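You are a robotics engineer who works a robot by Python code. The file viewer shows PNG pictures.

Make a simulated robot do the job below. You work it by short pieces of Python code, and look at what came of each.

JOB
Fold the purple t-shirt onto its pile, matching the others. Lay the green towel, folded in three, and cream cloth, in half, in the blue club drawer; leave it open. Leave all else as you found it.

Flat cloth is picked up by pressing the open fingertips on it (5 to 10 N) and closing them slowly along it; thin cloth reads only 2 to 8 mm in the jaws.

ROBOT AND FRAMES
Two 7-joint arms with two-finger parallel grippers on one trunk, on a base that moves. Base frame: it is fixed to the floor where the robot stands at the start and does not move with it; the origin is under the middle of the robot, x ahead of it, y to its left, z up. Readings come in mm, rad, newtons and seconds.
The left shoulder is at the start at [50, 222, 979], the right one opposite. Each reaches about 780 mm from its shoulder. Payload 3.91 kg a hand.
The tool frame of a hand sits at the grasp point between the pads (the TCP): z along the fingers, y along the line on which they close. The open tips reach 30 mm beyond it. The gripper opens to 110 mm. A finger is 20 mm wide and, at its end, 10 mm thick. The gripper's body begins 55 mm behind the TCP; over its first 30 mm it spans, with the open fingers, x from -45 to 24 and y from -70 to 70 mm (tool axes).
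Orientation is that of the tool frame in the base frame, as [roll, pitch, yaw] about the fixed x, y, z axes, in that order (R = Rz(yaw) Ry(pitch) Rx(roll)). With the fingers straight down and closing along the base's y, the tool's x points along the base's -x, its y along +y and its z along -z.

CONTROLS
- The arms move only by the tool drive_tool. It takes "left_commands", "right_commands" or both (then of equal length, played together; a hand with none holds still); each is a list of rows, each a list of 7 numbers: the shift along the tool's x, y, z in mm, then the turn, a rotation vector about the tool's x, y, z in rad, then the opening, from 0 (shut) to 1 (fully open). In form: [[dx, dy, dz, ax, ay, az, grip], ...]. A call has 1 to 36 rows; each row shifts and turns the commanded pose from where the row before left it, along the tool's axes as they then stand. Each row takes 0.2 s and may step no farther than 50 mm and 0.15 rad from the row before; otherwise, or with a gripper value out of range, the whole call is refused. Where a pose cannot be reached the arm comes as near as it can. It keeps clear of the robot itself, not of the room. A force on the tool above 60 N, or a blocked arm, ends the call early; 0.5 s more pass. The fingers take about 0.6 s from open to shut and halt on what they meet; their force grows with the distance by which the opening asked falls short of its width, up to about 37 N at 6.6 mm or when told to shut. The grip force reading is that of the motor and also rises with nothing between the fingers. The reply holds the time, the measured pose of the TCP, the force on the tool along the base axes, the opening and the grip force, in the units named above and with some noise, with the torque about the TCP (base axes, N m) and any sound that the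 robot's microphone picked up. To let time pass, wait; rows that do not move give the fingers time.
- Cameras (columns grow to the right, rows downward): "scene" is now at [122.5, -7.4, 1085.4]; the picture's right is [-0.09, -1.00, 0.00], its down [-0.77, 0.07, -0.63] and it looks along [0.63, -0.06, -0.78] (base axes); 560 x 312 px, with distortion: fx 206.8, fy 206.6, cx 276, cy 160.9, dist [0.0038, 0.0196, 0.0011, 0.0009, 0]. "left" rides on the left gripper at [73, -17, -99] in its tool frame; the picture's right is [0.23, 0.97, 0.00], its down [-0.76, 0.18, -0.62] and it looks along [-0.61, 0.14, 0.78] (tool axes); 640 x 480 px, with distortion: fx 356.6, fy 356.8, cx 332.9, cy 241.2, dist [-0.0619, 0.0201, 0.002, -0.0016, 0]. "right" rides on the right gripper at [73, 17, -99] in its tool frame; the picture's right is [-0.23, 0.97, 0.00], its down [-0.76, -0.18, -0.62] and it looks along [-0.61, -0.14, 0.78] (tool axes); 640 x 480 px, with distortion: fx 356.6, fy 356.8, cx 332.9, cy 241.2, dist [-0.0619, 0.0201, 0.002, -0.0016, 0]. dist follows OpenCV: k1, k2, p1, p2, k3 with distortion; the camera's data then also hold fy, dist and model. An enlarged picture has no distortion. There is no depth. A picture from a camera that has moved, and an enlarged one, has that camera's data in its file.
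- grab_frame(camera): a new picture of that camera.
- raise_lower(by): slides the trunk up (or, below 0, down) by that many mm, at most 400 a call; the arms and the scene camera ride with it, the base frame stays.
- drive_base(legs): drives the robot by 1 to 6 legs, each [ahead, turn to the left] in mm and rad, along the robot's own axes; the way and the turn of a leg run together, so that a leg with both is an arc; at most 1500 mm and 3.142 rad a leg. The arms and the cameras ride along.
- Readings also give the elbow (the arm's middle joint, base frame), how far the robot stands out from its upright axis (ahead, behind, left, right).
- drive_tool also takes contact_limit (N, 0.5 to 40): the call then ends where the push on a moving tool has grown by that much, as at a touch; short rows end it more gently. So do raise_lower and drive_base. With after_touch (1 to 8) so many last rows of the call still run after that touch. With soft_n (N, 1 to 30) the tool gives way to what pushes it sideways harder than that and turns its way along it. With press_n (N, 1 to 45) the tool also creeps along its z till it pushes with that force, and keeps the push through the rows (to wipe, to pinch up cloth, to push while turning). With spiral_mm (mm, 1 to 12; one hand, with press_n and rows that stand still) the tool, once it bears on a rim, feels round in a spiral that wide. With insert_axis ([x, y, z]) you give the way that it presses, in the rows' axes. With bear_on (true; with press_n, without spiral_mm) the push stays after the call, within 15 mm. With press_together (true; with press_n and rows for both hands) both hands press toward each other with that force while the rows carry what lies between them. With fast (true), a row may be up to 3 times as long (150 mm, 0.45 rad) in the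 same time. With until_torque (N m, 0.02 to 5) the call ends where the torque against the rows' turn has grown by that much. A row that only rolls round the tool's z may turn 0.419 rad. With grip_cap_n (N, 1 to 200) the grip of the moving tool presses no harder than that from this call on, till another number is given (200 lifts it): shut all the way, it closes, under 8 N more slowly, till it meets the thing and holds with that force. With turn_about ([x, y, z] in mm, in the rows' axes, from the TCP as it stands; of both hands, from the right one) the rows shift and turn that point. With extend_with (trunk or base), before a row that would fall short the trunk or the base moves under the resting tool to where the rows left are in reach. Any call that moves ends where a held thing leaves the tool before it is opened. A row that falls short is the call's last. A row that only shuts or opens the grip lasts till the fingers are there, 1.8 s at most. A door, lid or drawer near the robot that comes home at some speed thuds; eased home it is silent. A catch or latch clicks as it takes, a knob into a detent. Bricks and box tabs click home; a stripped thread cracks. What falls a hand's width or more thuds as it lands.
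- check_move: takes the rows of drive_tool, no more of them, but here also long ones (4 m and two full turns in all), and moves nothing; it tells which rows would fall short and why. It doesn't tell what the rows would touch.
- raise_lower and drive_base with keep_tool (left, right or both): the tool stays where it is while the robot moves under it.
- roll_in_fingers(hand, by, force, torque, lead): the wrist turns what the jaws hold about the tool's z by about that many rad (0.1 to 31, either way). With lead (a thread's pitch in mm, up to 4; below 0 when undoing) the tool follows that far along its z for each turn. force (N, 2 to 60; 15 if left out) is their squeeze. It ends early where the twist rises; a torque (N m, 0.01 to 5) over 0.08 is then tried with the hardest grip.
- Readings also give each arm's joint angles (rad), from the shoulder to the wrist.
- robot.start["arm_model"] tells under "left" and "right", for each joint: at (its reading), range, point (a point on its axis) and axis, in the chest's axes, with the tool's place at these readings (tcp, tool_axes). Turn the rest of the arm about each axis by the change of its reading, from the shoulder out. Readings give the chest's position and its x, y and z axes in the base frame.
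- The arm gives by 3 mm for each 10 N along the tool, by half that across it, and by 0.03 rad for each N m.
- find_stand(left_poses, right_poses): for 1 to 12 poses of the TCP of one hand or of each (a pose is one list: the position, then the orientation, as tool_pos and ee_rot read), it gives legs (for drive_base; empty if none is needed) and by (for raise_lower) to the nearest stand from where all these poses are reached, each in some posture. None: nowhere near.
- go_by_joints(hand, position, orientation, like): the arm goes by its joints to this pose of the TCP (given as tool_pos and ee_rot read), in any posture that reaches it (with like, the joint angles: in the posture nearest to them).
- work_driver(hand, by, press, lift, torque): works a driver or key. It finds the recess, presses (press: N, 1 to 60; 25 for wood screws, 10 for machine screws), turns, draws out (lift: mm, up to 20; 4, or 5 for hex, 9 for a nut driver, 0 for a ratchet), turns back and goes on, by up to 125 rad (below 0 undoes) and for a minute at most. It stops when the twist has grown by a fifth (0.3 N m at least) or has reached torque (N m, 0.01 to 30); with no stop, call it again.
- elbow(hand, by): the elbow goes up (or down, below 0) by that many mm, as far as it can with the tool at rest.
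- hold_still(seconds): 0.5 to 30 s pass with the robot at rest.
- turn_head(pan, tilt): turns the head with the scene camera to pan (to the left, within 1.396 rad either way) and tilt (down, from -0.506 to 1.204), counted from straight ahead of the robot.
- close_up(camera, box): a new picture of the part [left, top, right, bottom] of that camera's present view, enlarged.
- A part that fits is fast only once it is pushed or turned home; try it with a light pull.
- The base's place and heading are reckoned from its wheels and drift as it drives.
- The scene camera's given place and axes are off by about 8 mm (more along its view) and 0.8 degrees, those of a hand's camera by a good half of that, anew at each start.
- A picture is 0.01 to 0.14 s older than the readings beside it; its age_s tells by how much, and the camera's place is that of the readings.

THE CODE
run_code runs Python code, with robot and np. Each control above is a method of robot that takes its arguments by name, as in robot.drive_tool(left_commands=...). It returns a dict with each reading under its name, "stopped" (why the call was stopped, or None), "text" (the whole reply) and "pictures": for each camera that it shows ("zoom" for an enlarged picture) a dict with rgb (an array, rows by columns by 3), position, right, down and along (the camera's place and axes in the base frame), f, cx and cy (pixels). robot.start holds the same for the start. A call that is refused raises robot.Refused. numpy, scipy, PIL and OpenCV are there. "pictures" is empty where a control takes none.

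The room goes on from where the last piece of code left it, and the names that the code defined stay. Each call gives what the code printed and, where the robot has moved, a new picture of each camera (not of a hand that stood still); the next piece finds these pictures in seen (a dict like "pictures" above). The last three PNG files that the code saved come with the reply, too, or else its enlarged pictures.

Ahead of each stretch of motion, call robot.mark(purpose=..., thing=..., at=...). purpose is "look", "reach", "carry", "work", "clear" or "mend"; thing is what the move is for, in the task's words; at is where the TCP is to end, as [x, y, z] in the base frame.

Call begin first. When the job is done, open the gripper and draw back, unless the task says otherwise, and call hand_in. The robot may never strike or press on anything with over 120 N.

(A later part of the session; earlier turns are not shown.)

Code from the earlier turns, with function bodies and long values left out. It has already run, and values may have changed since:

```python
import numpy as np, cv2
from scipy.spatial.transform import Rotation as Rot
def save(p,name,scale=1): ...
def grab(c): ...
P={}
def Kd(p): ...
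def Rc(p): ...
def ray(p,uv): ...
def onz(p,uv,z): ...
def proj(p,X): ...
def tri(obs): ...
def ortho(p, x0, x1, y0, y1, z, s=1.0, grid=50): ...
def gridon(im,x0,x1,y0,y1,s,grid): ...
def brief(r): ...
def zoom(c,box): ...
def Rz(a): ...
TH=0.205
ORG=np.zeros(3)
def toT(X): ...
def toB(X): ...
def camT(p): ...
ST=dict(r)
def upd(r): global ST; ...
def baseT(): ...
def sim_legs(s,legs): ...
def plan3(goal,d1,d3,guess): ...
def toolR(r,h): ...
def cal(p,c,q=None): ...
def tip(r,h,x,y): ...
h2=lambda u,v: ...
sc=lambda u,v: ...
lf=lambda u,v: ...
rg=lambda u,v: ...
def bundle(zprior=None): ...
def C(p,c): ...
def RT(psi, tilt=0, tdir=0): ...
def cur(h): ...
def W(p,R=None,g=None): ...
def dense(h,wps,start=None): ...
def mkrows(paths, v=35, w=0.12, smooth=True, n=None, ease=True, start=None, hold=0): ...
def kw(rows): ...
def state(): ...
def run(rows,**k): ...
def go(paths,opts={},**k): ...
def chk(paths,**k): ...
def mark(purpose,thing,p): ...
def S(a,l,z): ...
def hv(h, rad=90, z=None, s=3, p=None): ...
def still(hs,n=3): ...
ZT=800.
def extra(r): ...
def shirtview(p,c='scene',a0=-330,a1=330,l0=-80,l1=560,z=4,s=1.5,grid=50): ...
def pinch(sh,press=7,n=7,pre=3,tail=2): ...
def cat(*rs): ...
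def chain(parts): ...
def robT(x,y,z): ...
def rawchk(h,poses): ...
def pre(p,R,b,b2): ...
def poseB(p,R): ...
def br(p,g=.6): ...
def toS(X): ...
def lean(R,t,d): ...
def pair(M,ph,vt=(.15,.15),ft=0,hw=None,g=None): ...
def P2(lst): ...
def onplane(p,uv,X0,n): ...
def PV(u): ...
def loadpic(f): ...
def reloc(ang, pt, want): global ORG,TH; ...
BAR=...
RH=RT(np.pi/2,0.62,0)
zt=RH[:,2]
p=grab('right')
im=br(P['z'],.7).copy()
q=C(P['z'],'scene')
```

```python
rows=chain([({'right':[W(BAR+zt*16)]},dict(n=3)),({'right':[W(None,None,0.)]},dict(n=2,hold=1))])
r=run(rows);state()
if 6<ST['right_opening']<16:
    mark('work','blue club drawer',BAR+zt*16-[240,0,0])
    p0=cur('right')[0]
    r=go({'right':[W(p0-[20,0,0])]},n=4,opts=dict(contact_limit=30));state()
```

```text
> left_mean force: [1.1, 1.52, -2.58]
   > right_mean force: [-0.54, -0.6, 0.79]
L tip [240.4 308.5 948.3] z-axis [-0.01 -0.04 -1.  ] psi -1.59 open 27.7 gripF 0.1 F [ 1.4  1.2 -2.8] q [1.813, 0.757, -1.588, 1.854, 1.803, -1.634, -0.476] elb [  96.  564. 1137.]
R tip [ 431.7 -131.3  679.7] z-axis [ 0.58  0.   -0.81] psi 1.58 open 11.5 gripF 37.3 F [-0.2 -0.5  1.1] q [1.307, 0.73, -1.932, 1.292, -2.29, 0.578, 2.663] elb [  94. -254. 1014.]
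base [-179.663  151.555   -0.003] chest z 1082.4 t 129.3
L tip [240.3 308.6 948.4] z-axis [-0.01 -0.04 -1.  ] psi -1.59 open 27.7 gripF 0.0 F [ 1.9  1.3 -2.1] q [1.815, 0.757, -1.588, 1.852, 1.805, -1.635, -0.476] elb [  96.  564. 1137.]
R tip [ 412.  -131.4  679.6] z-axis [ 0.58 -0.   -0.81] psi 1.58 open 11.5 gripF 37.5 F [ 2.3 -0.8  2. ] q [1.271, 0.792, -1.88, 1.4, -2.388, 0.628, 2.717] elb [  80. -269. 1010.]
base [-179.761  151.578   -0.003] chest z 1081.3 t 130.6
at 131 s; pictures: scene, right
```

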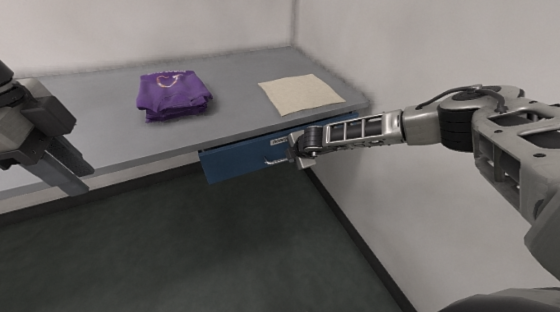

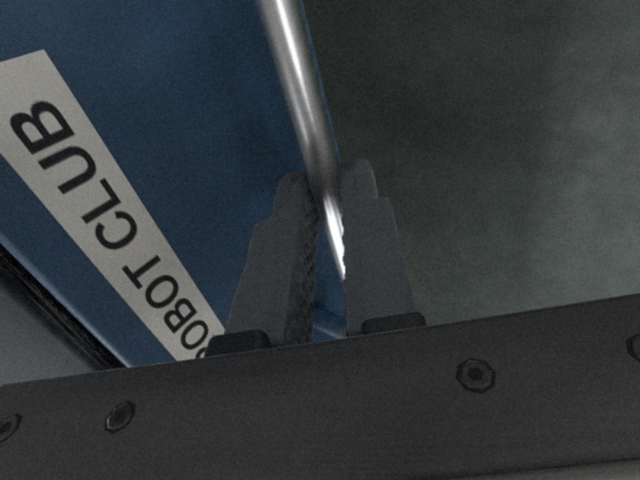

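```python
p0=cur('right')[0]
pth={'right':[W(p0-[220,0,0])]}
chk(pth,v=18)
r=go(pth,v=18,opts=dict(soft_n=8));state()
P['z']=zoom('scene',[150,90,450,290]);save(br(P['z'],.7),'a.png',2)
```

```text
15 rows; 15 checked: right hand would fall short: row 13, 14 (row 13: joint 5 at its end (1 is at the shoulder); short by 5.0 mm and 0.0 rad; another posture of the arm reaches the last pose; with extend_with the robot looks for a place from which the rows are in reach)
   > right hand out of reach, approached as far as the arm can: row 11 (row 11: joint 5, 7 at its end (1 is at the shoulder); short by 1.0 mm and 0.0 rad)
L tip [240.4 308.2 948.4] z-axis [-0.01 -0.04 -1.  ] psi -1.59 open 27.7 gripF 0.1 F [ 1.6  1.  -2.3] q [1.815, 0.757, -1.588, 1.852, 1.805, -1.635, -0.476] elb [  96.  564. 1137.]
R tip [ 244.5 -132.6  679.7] z-axis [ 0.58 -0.01 -0.81] psi 1.57 open 11.5 gripF 36.9 F [ 2.4 -4.4 -3.2] q [0.988, 1.176, -1.751, 2.054, -2.883, 0.883, 3.035] elb [ -22. -337. 1005.]
base [-179.761  151.578   -0.003] chest z 1081.3 t 133.2
at 133 s; pictures: scene, right, a.png
```

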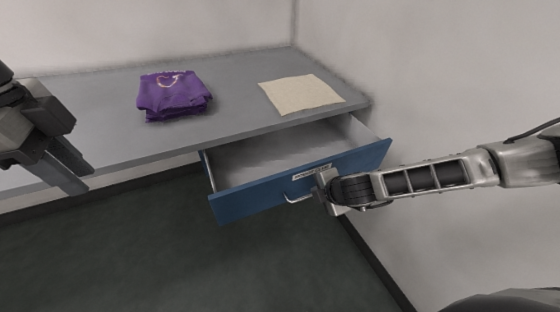

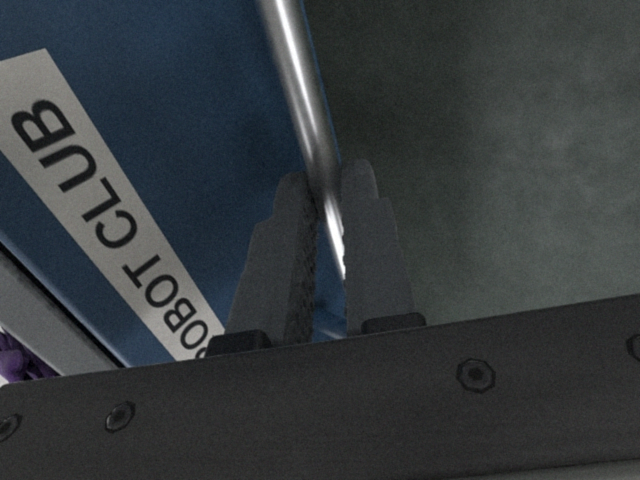

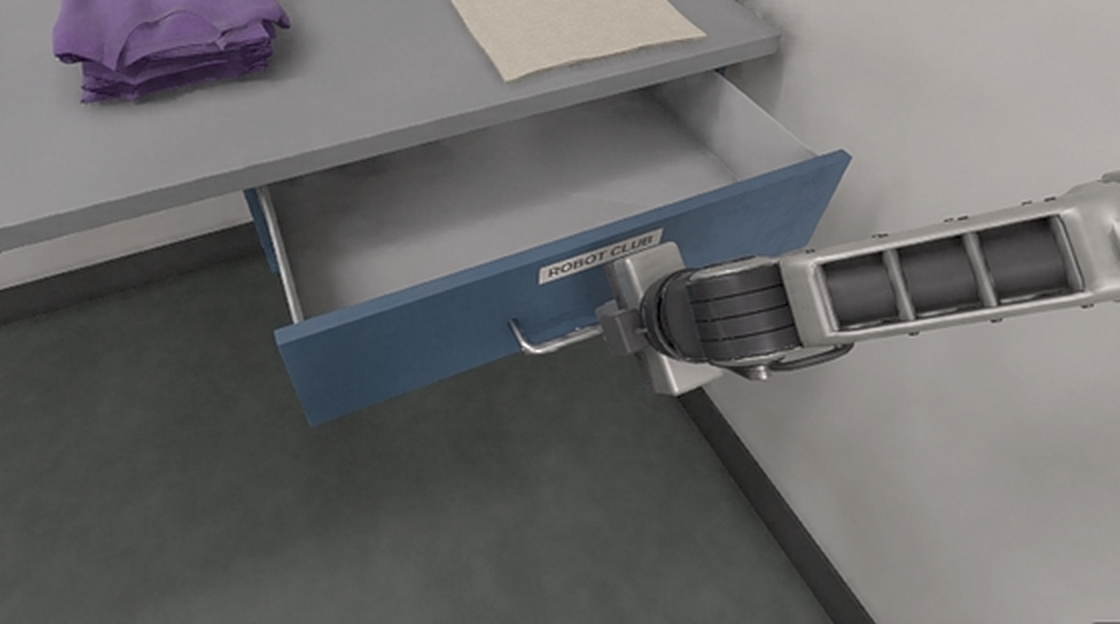

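```python
def ok(paths,**k):
    rows=mkrows(paths,**k);return okrows(rows)
def okrows(rows,show=True):
    n=len(next(iter(rows.values())))
    if n>36:
        m=int(np.ceil(n/36));new={}
        for h,rs in rows.items():
            new[h]=[]
            for i in range(0,n,m):
                p=np.zeros(3);R=np.eye(3)
                for x in rs[i:i+m]: p=p+R@np.array(x[:3]);R=R@Rot.from_rotvec(x[3:6]).as_matrix()
                new[h].append([float(y) for y in(*p,*Rot.from_matrix(R).as_rotvec(),x[6])])
        rows=new
    t=robot.check_move(**kw(rows))['text'];g='every row is in reach' in t
    if show and not g: print(n,'rows:',t[:420])
    return g
p0,Rc0,_=cur('right');B0=p0-16*Rc0[:,2];print(B0)
for te in(.45,.38):
    RE=RT(np.pi/2,te,0)
    print(te,ok({'right':[W(B0+RE[:,2]*16-[20,0,0],RE),W(B0+RE[:,2]*16-[163,0,0],RE)]},v=18))
```

```text
[ 235.149 -132.454  692.736]
12 rows: right hand would fall short: row 9 (row 9: joint 5, 7 at its end (1 is at the shoulder); short by 10.0 mm and 0.017 rad; another posture of the arm reaches the last pose; with extend_with the robot looks for a place from which the rows are in reach)
0.45 False
12 rows: right hand would fall short: row 12 (row 12: joint 5, 7 at its end (1 is at the shoulder); short by 10.0 mm and 0.017 rad; another posture of the arm reaches the last pose; with extend_with the robot looks for a place from which the rows are in reach)
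0.38 False
at 133 s; pictures: scene
```

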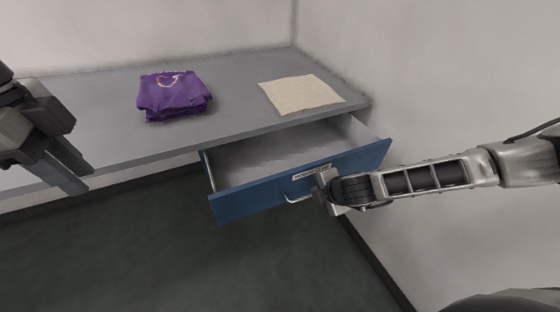

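```python
mark('work','blue club drawer',p0-[160,0,0])
r=upd(robot.drive_base(legs=[[-155,-0.004]],contact_limit=25));extra(r);state()
P['z']=zoom('scene',[150,70,450,270]);save(br(P['z'],.7),'a.png',2)
```

```text
L tip [ 84.4 308.6 948.7] z-axis [-0.   -0.04 -1.  ] psi -1.59 open 27.7 gripF 0.0 F [0.2 0.3 0.5] q [1.815, 0.757, -1.588, 1.852, 1.805, -1.635, -0.476] elb [ -60.  564. 1137.]
R tip [  89.6 -133.4  679.7] z-axis [ 0.58 -0.01 -0.81] psi 1.57 open 11.5 gripF 37.7 F [ 1.2 -7.   0.3] q [0.991, 1.176, -1.751, 2.051, -2.876, 0.88, 3.028] elb [-177. -336. 1006.]
base [-335.819  152.599    0.001] chest z 1081.3 t 136.7
at 137 s; pictures: scene, right, left, a.png
```

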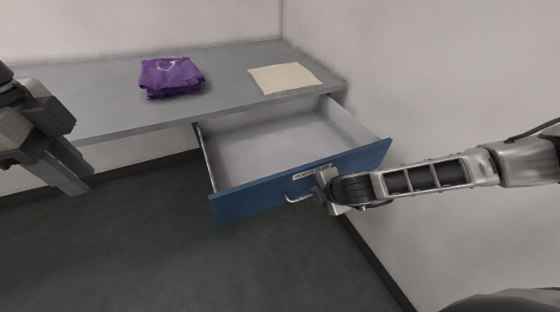

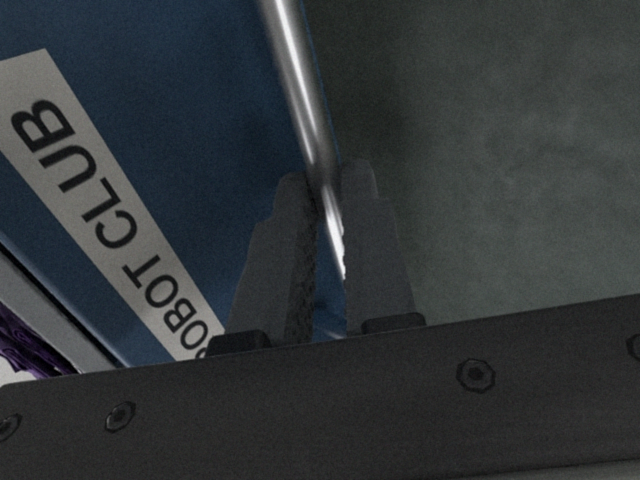

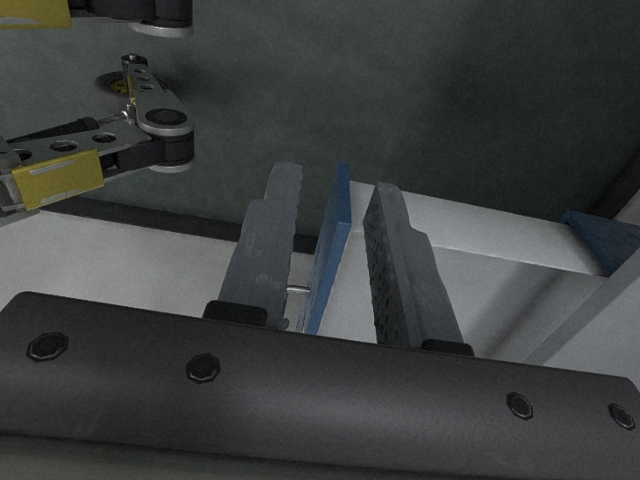

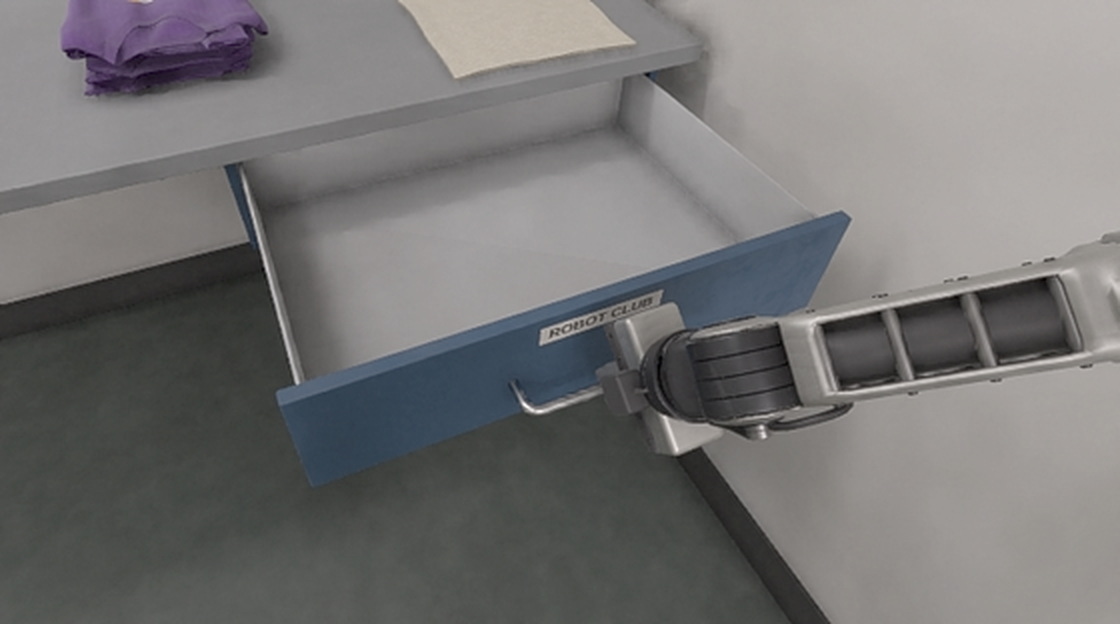

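```python
P['zd']=P['z'];P['ld']=seen['left'];DR=dict(TH=TH,ORG=ORG.copy())
cs=C(P['zd'],'scene');cl=C(seen['left'],'left')
print('front top',onz(cs,[h2(277,392),h2(843,211),h2(851,218)],770))
print('wall top',tri([(cs,h2(298,383)),(cl,(351,231))]))
print('floor corners',onz(cs,[h2(618,124),h2(262,212)],648))
p0,Rc0,_=cur('right')
rows=chain([({'right':[W(None,None,.27)]},dict(n=2)),({'right':[W(p0-Rc0[:,2]*45,RT(np.pi/2,.55,0)),W([55,-110,830],RT(np.pi/2,.2,0)),W([75,-10,950],RT(np.pi/2+.1,0,0))]},dict(v=35))])
if okrows(rows):
    mark('clear','blue club drawer',[75,-10,950]);r=run(rows);state()
```

```text
front top [[ 132.412  158.168  770.   ]
 [ 134.63  -424.442  770.   ]
 [ 122.665 -423.603  770.   ]]
wall top (array([140.026, 143.242, 758.684]), [np.float64(3.3802575961979318), np.float64(3.3802575961979158)])
floor corners [[ 536.499 -414.099  648.   ]
 [ 530.274  137.07   648.   ]]
L tip [ 85.2 309.  948.4] z-axis [-0.   -0.04 -1.  ] psi -1.59 open 27.7 gripF 0.1 F [0.9 0.4 0. ] q [1.817, 0.757, -1.592, 1.852, 1.805, -1.632, -0.476] elb [ -59.  564. 1137.]
R tip [ 75.1  -9.9 949.9] z-axis [-0. -0. -1.] psi 1.67 open 29.9 gripF 0.0 F [ 1.6 -0.1 -1.3] q [1.655, 0.75, -1.377, 1.89, -1.431, 1.791, 2.632] elb [ -55. -259. 1105.]
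base [-335.527  152.528    0.001] chest z 1081.9 t 140.9
at 141 s; pictures: scene, right
```

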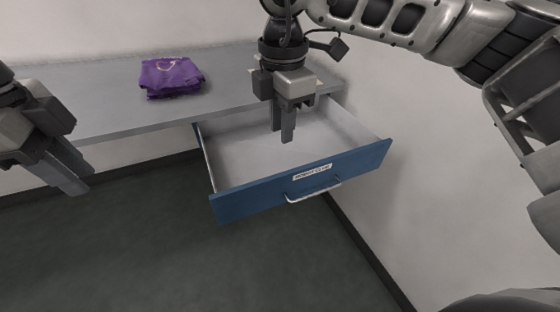

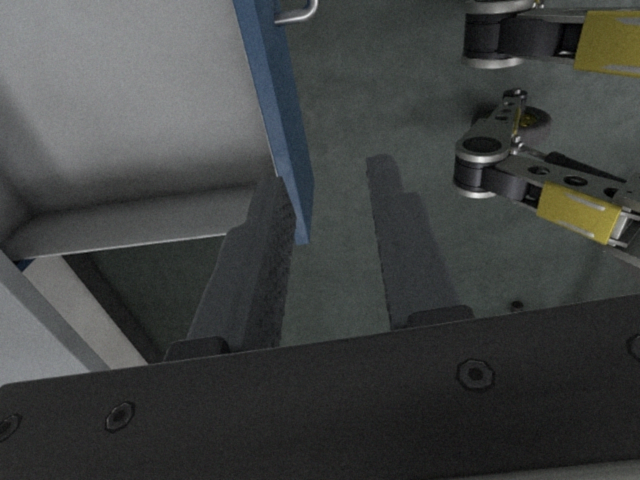

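```python
def Cold(p,c):
    q=cal(p,c);q['position']=np.array(q['position'])@Rz(.205)
    for k in('right','down','along'): q[k]=np.array(q[k])@Rz(.205)
    return q
sA=Cold(loadpic('pics/101_scene.json'),'scene');sB=Cold(P['s4'],'scene');z3=Cold(P['z3'],'scene')
print('table corner',tri([(sA,(184.5,167)),(sB,(107,255))]))
print('sock cuff',tri([(sA,(82,107)),(z3,h2(594,490))]))
im=ortho(sA,400,1200,850,2200,832,0.8,100);save(im,'a.png')
```

```text
table corner (array([553.127, 935.674, 798.462]), [np.float64(3.5249785929756294), np.float64(3.5249785929757653)])
sock cuff (array([ 591.667, 1373.6  ,  792.939]), [np.float64(6.0481185094642855), np.float64(6.0481185094643335)])
at 141 s; pictures: a.png
```

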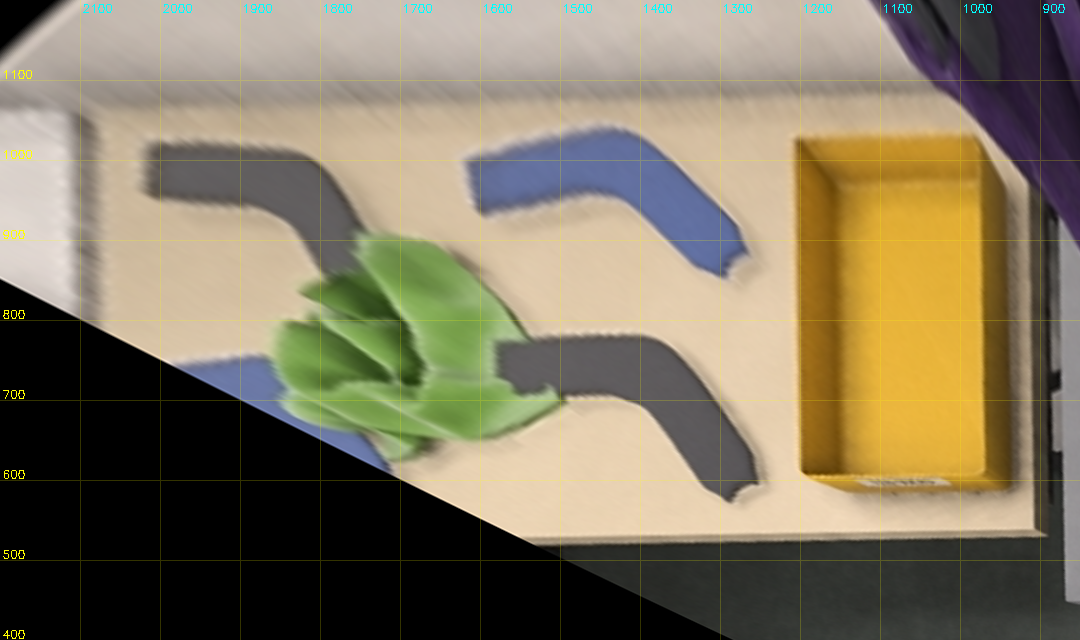

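```python
L,path=plan3(np.array([270,1740,0.0]),120,220,[1.3,1300])
print(L,path[::6])
mark('reach','green towel',[690,1740,1100])
r=upd(robot.raise_lower(by=150));extra(r)
r=upd(robot.turn_head(pan=0.0,tilt=0.85))
r=upd(robot.drive_base(legs=L));extra(r);state()
P['s13']=grab('scene');save(ortho(C(P['s13'],'scene'),450,1200,1150,2400,ZT+3,1.0,50),'a.png')
```

```text
[[120.0, 1.3197], [1438.4, 0.0], [220.0, -1.3207]] [[-329.531  152.732    0.067]
 [-295.007  162.099    0.463]
 [-266.766  184.056    0.859]
 [-249.178  215.205    1.255]
 [-158.502  569.378    1.321]
 [ -51.702  987.473    1.321]
 [  55.099 1405.568    1.321]
 [ 119.771 1645.579    1.123]
 [ 159.267 1697.933    0.726]
 [ 215.908 1730.989    0.33 ]]
L tip [ 703.7 1960.8 1098.4] z-axis [-0.   -0.04 -1.  ] psi -1.54 open 27.7 gripF 0.0 F [1.4 0.8 0.9] q [1.806, 0.757, -1.583, 1.854, 1.799, -1.635, -0.475] elb [ 549. 2210. 1287.]
R tip [ 706.7 1642.3 1100.3] z-axis [-0. -0. -1.] psi 1.71 open 29.9 gripF 0.0 F [ 1.7 -0.4  0.4] q [1.653, 0.752, -1.379, 1.892, -1.433, 1.787, 2.632] elb [ 587. 1388. 1256.]
base [ 291.8   1790.399    0.041] chest z 1233.3 t 158.5
at 158 s; pictures: scene, right, left, a.png
```

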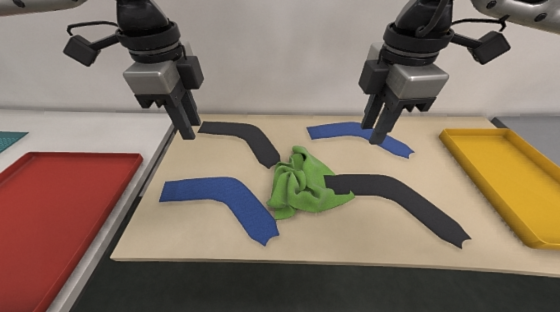

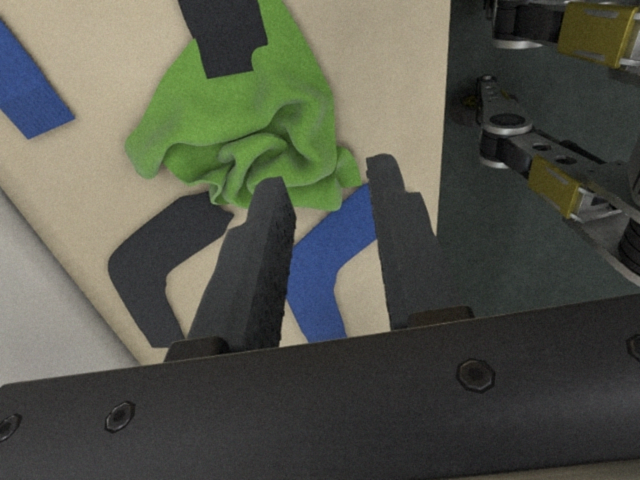

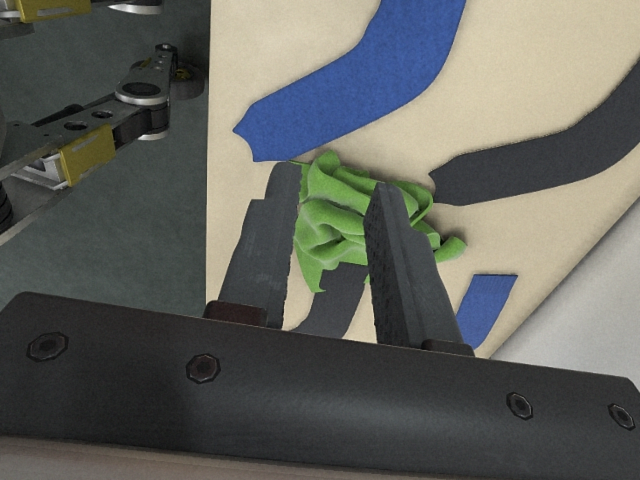

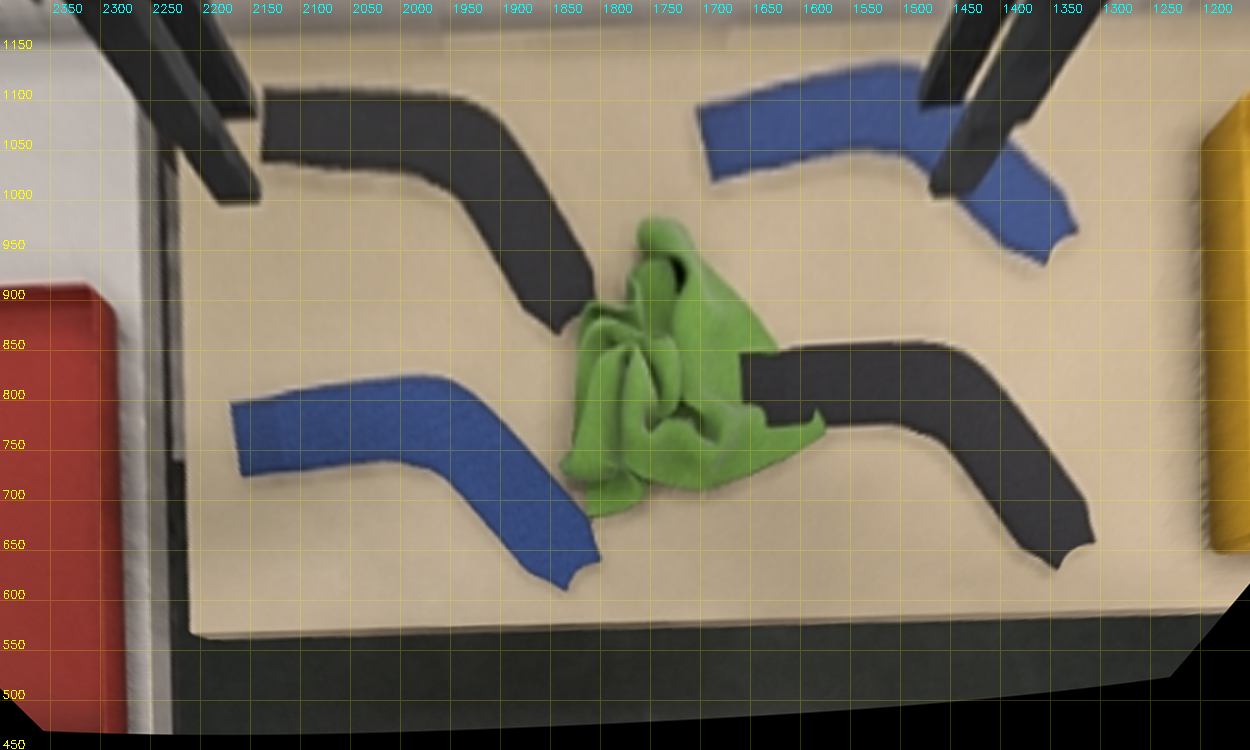

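```python
P['l13']=seen['left'];P['r13']=seen['right']
P['zs13']=zoom('scene',[235,135,385,228]);save(br(P['zs13'],.8),'a.png',2.2)
P['zr13']=zoom('right',[95,0,395,225]);save(br(P['zr13'],.75),'b.png',1.7)
P['zl13']=zoom('left',[260,130,490,302]);save(br(P['zl13'],.85),'c.png',1.7)
```

```text
at 158 s; pictures: a.png, b.png, c.png
```

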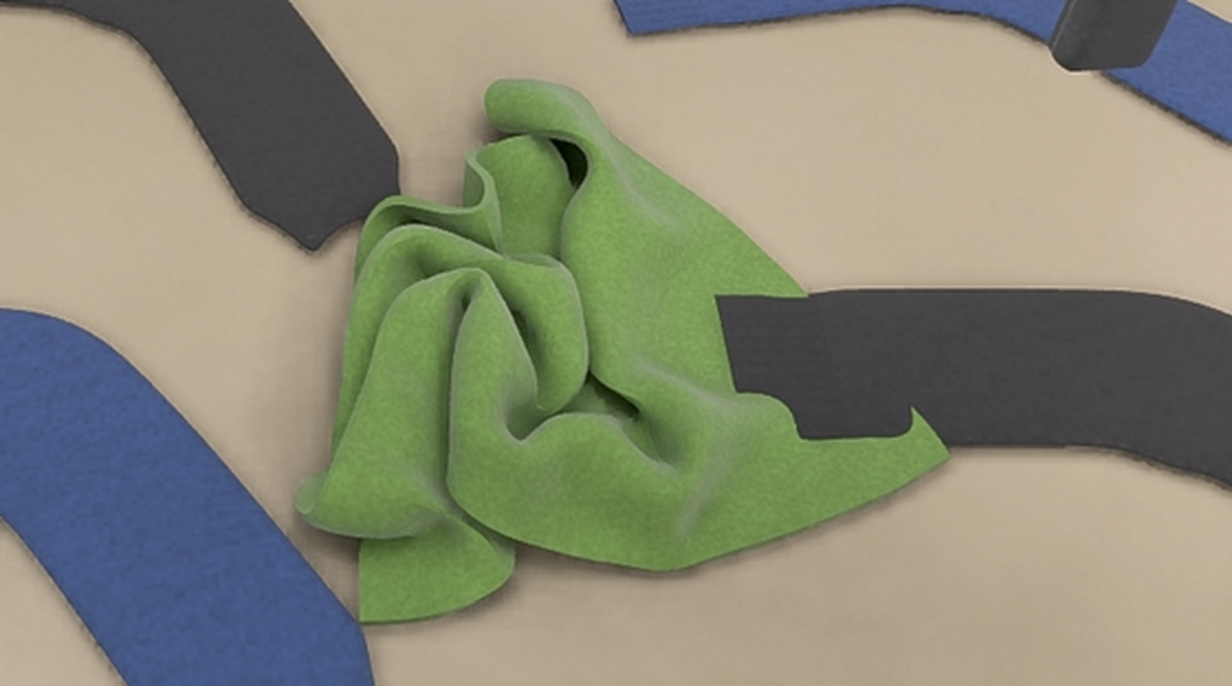

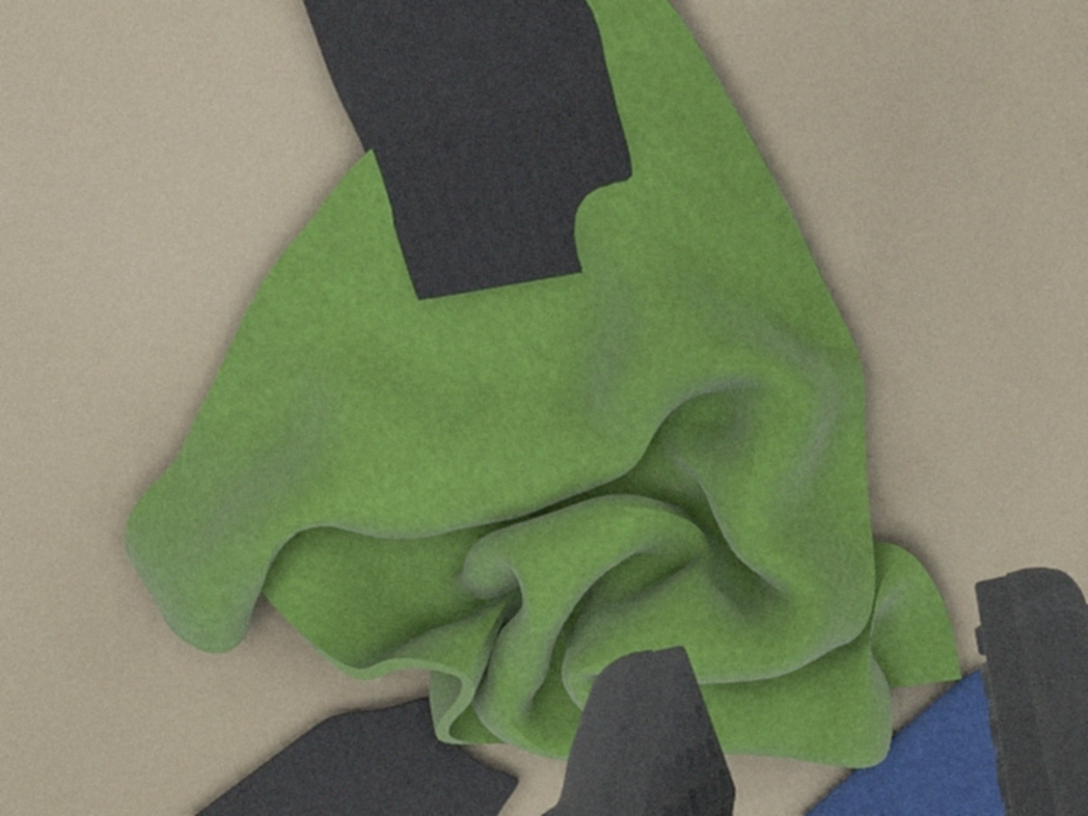

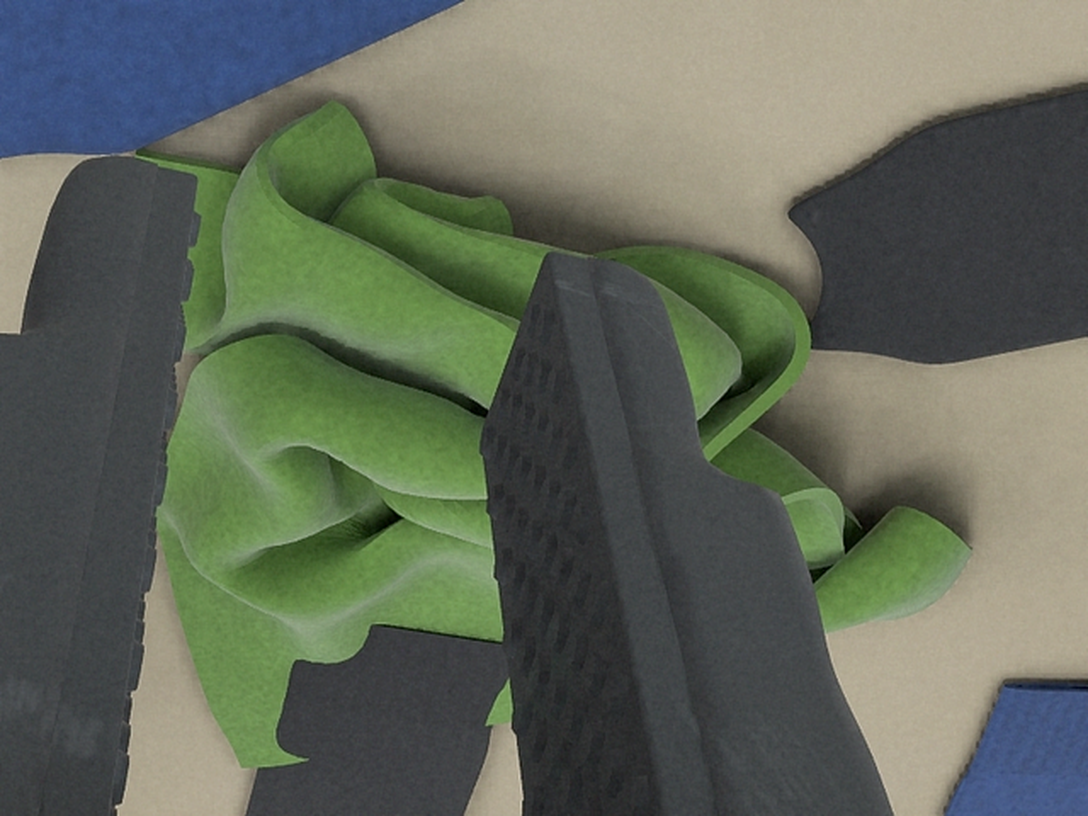

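```python
cl,cr,cs=C(P['zl13'],'left'),C(P['zr13'],'right'),C(P['zs13'],'scene')
hs=lambda u,v,s:((u+.5)/s-.5,(v+.5)/s-.5)
print('B',tri([(cl,hs(137,153,1.7)),(cr,hs(960,680,1.7)),(cs,hs(360,621,2.2))]))
print('A',tri([(cl,hs(241,768,1.7)),(cs,hs(949,457,2.2))]))
print('cuff',tri([(cr,hs(418,298,1.7)),(cs,hs(716,296,2.2))]))
print('lobe',tri([(cl,hs(905,507,1.7)),(cr,hs(235,645,1.7)),(cs,hs(490,115,2.2))]))
e=onz(C(P['s13'],'scene'),[(111,258),(559,273)],ZT);print(e)
g2=46/110
psA=np.pi+0.44
pth={'left':[W([700,1830,960],RT(-.4),g2),W([698,1790,880],RT(0),g2)],'right':[W([740,1610,960],RT(psA-.4),g2),W([748,1615,880],RT(psA),g2)]}
print(ok({'left':pth['left']+[W([698,1790,803])],'right':pth['right']+[W([748,1615,803])]}))
```

```text
B (array([ 681.515, 1811.813,  806.785]), [np.float64(1.6312003295438178), np.float64(1.7229107183902397), np.float64(0.8548914166831683)])
A (array([ 762.342, 1575.961,  808.466]), [np.float64(0.5638603389539159), np.float64(0.5638603389540815)])
cuff (array([ 844.405, 1661.28 ,  805.938]), [np.float64(1.0376758076422357), np.float64(1.0376758076424548)])
lobe (array([ 934.785, 1762.717,  822.922]), [np.float64(4.957879104526457), np.float64(5.188269470587445), np.float64(1.4760744731265345)])
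[[ 567.081 2207.393  800.   ]
 [ 596.442 1166.086  800.   ]]
True
at 158 s; pictures: scene
```

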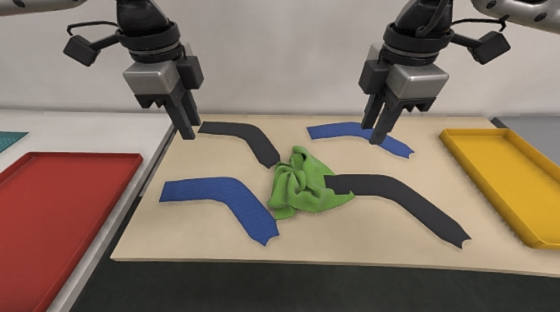

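```python
mark('reach','green towel',[698,1790,880])
r=go(pth,v=35,w=.14);state()
save(np.hstack([hv('left',z=805),hv('right',z=805)]),'a.png')
```

```text
L tip [ 697.8 1790.   879.4] z-axis [-0. -0. -1.] psi -0.00 open 45.7 gripF 0.0 F [ 1.5 -2.  -0.1] q [1.442, 0.171, -1.859, 1.543, 1.45, -1.258, 1.372] elb [ 625. 2055. 1190.]
R tip [ 748.3 1614.6  879.5] z-axis [ 0. -0. -1.] psi -2.70 open 44.6 gripF 0.1 F [ 0.1  0.8 -0.3] q [1.269, 0.745, -1.602, 1.674, -1.822, 1.36, 0.557] elb [ 578. 1389. 1164.]
base [ 291.92  1790.473    0.041] chest z 1233.4 t 162.2
at 162 s; pictures: scene, right, left, a.png
```

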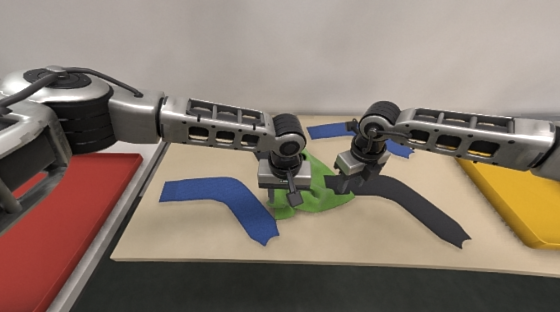

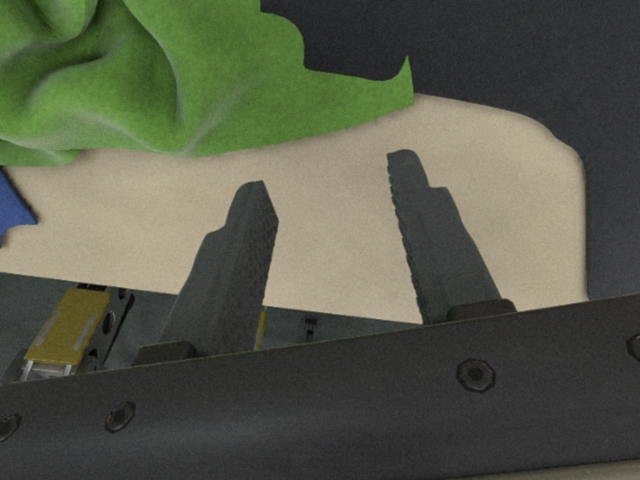

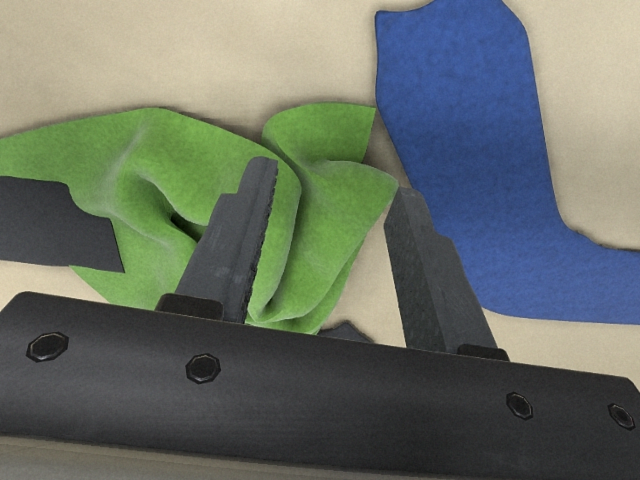

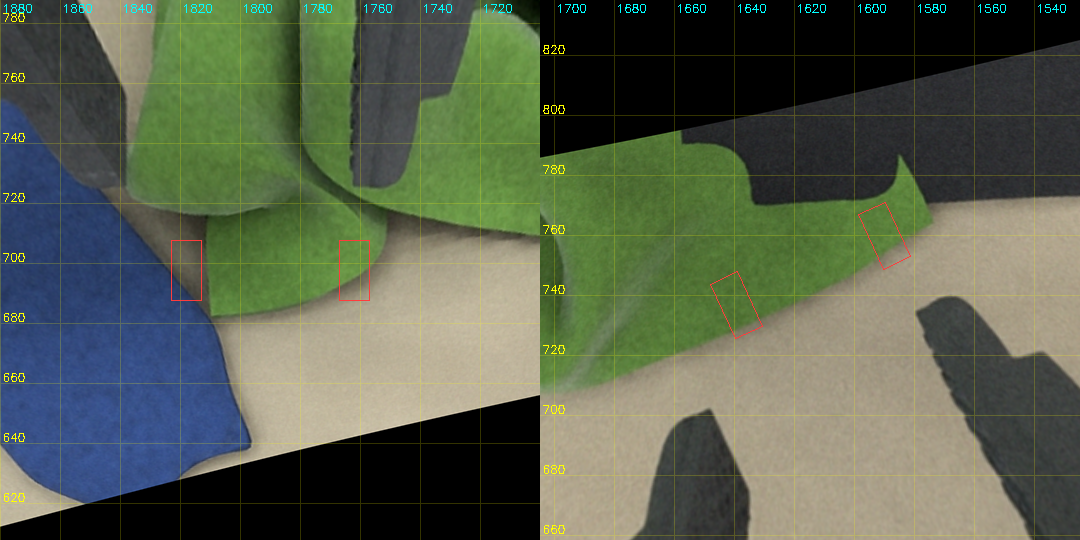

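```python
mark('reach','green towel',[701,1783,803])
gl=35/110
r=go({'left':[W([700,1784,845],RT(.15),gl),W([701,1783,811])],'right':[W([746,1616,845]),W([745,1616,811])]},v=20)
r=run(still(['left','right'],6),press_n=7);state()
save(np.hstack([hv('left',z=804),hv('right',z=804)]),'a.png')
```

```text
> left_mean force: [0.58, 0.02, 2.14]
   > right_mean force: [0.9, -1.31, 2.47]
L tip [ 701.3 1783.2  803.5] z-axis [ 0.  0. -1.] psi 0.15 open 34.6 gripF 0.2 F [0.7 0.6 8.8] q [1.293, 0.087, -1.93, 1.349, 1.361, -1.148, 1.468] elb [ 617. 2030. 1145.]
R tip [ 745.5 1616.2  803.2] z-axis [ 0.  0. -1.] psi -2.70 open 44.6 gripF 0.0 F [-0.1 -3.2  6.6] q [1.136, 0.674, -1.649, 1.527, -1.915, 1.213, 0.527] elb [ 578. 1406. 1129.]
base [ 291.92  1790.473    0.041] chest z 1233.6 t 165.3
at 165 s; pictures: scene, right, left, a.png
```

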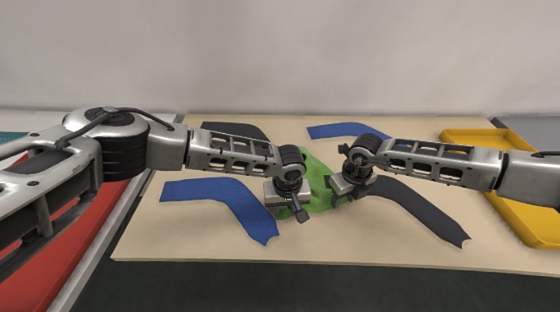

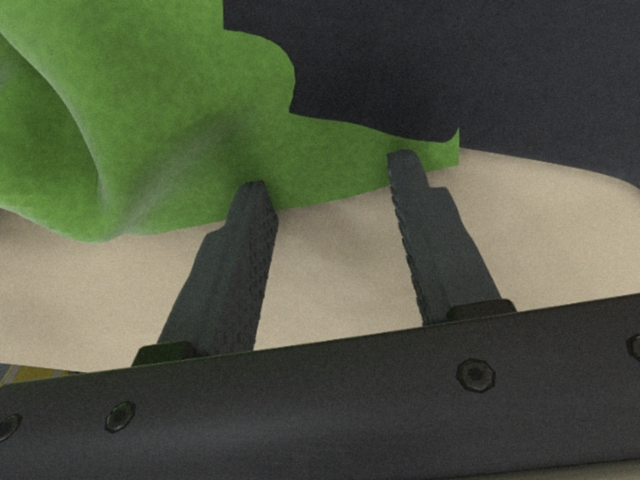

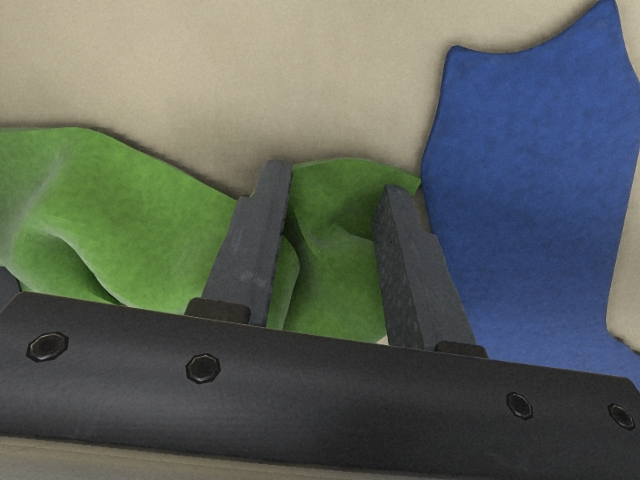

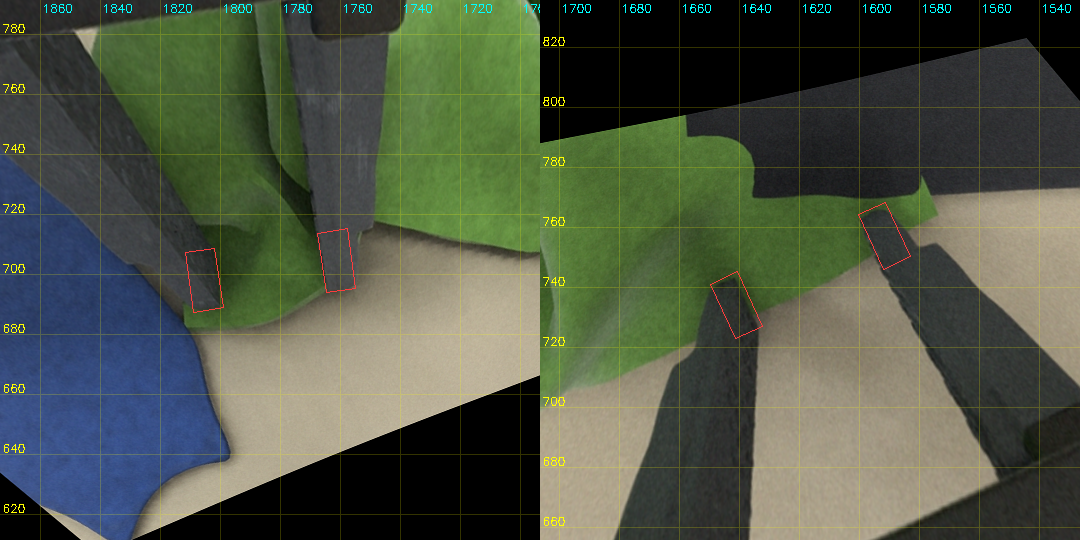

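```python
r=pinch({'left':np.array([0,-3,0.]),'right':np.array([-.43,.9,0])*14},n=8,pre=1,tail=3);state()
zl=zoom('left',[230,80,470,260]);zr=zoom('right',[200,70,440,250])
save(np.hstack([br(zl,.8),br(zr,.8)]),'a.png')
```

```text
> left_mean force: [-0.26, 1.74, 6.67]
   > right_mean force: [3.1, -2.49, 6.53]
L tip [ 701.4 1780.   803.5] z-axis [ 0.01  0.01 -1.  ] psi 0.15 open 6.8 gripF 17.7 F [1.2 3.7 7.2] q [1.292, 0.077, -1.927, 1.342, 1.356, -1.155, 1.477] elb [ 618. 2027. 1144.]
R tip [ 740.4 1628.2  803.1] z-axis [ 0.01  0.   -1.  ] psi -2.70 open 6.5 gripF 7.5 F [ 2.7 -3.   6.5] q [1.133, 0.658, -1.651, 1.55, -1.936, 1.218, 0.572] elb [ 580. 1410. 1127.]
base [ 291.92  1790.473    0.041] chest z 1233.4 t 167.9
at 168 s; pictures: scene, right, left, a.png
```

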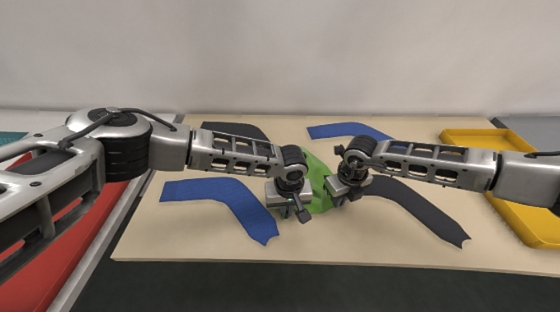

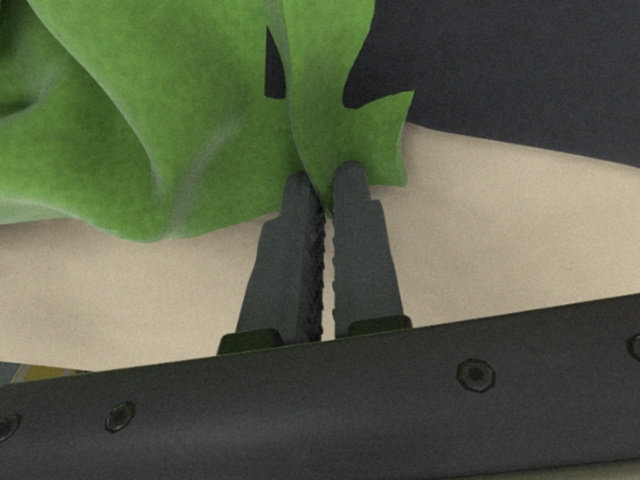

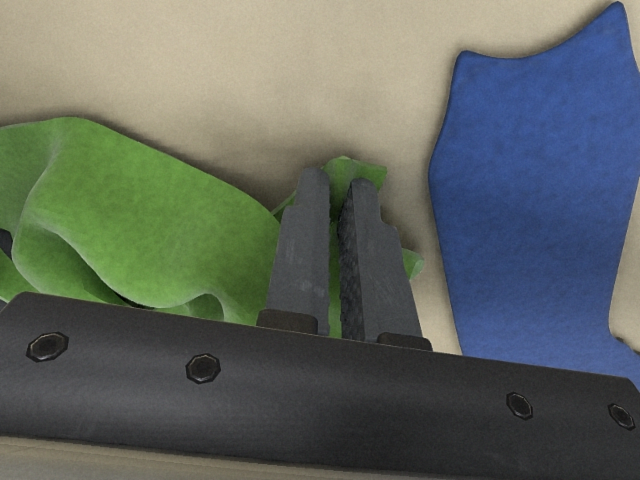

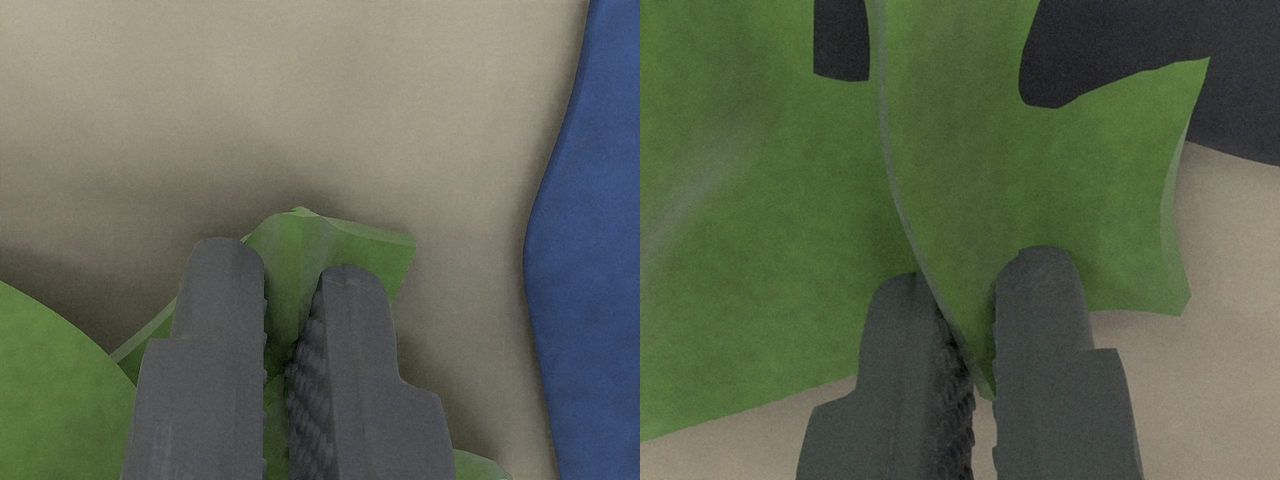

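```python
mark('carry','green towel',[690,1790,1080])
pth={'left':[W([701,1780,830]),W([700,1785,930]),W([695,1795,1080],RT(.1))],'right':[W([738,1629,830]),W([725,1625,930],RT(psA-.15)),W([712,1622,1080],RT(psA-.34))]}
if ok(pth): r=go(pth,v=24);state()
P['z']=zoom('scene',[170,20,450,250]);save(br(P['z'],.8),'a.png',2)
```

```text
L tip [ 695.8 1796.1 1077.1] z-axis [-0. -0. -1.] psi 0.10 open 6.5 gripF 17.4 F [ 1.6  1.1 -1.7] q [1.765, 0.243, -1.592, 1.649, 1.765, -1.58, 1.47] elb [ 619. 2075. 1290.]
R tip [ 713.9 1623.1 1076.1] z-axis [-0.01 -0.   -1.  ] psi -3.04 open 5.4 gripF 4.6 F [ 0.8  0.6 -2.4] q [1.585, 0.801, -1.379, 1.89, -1.491, 1.768, 1.035] elb [ 579. 1377. 1241.]
base [ 291.92  1790.473    0.041] chest z 1233.9 t 171.1
at 171 s; pictures: scene, right, left, a.png
```

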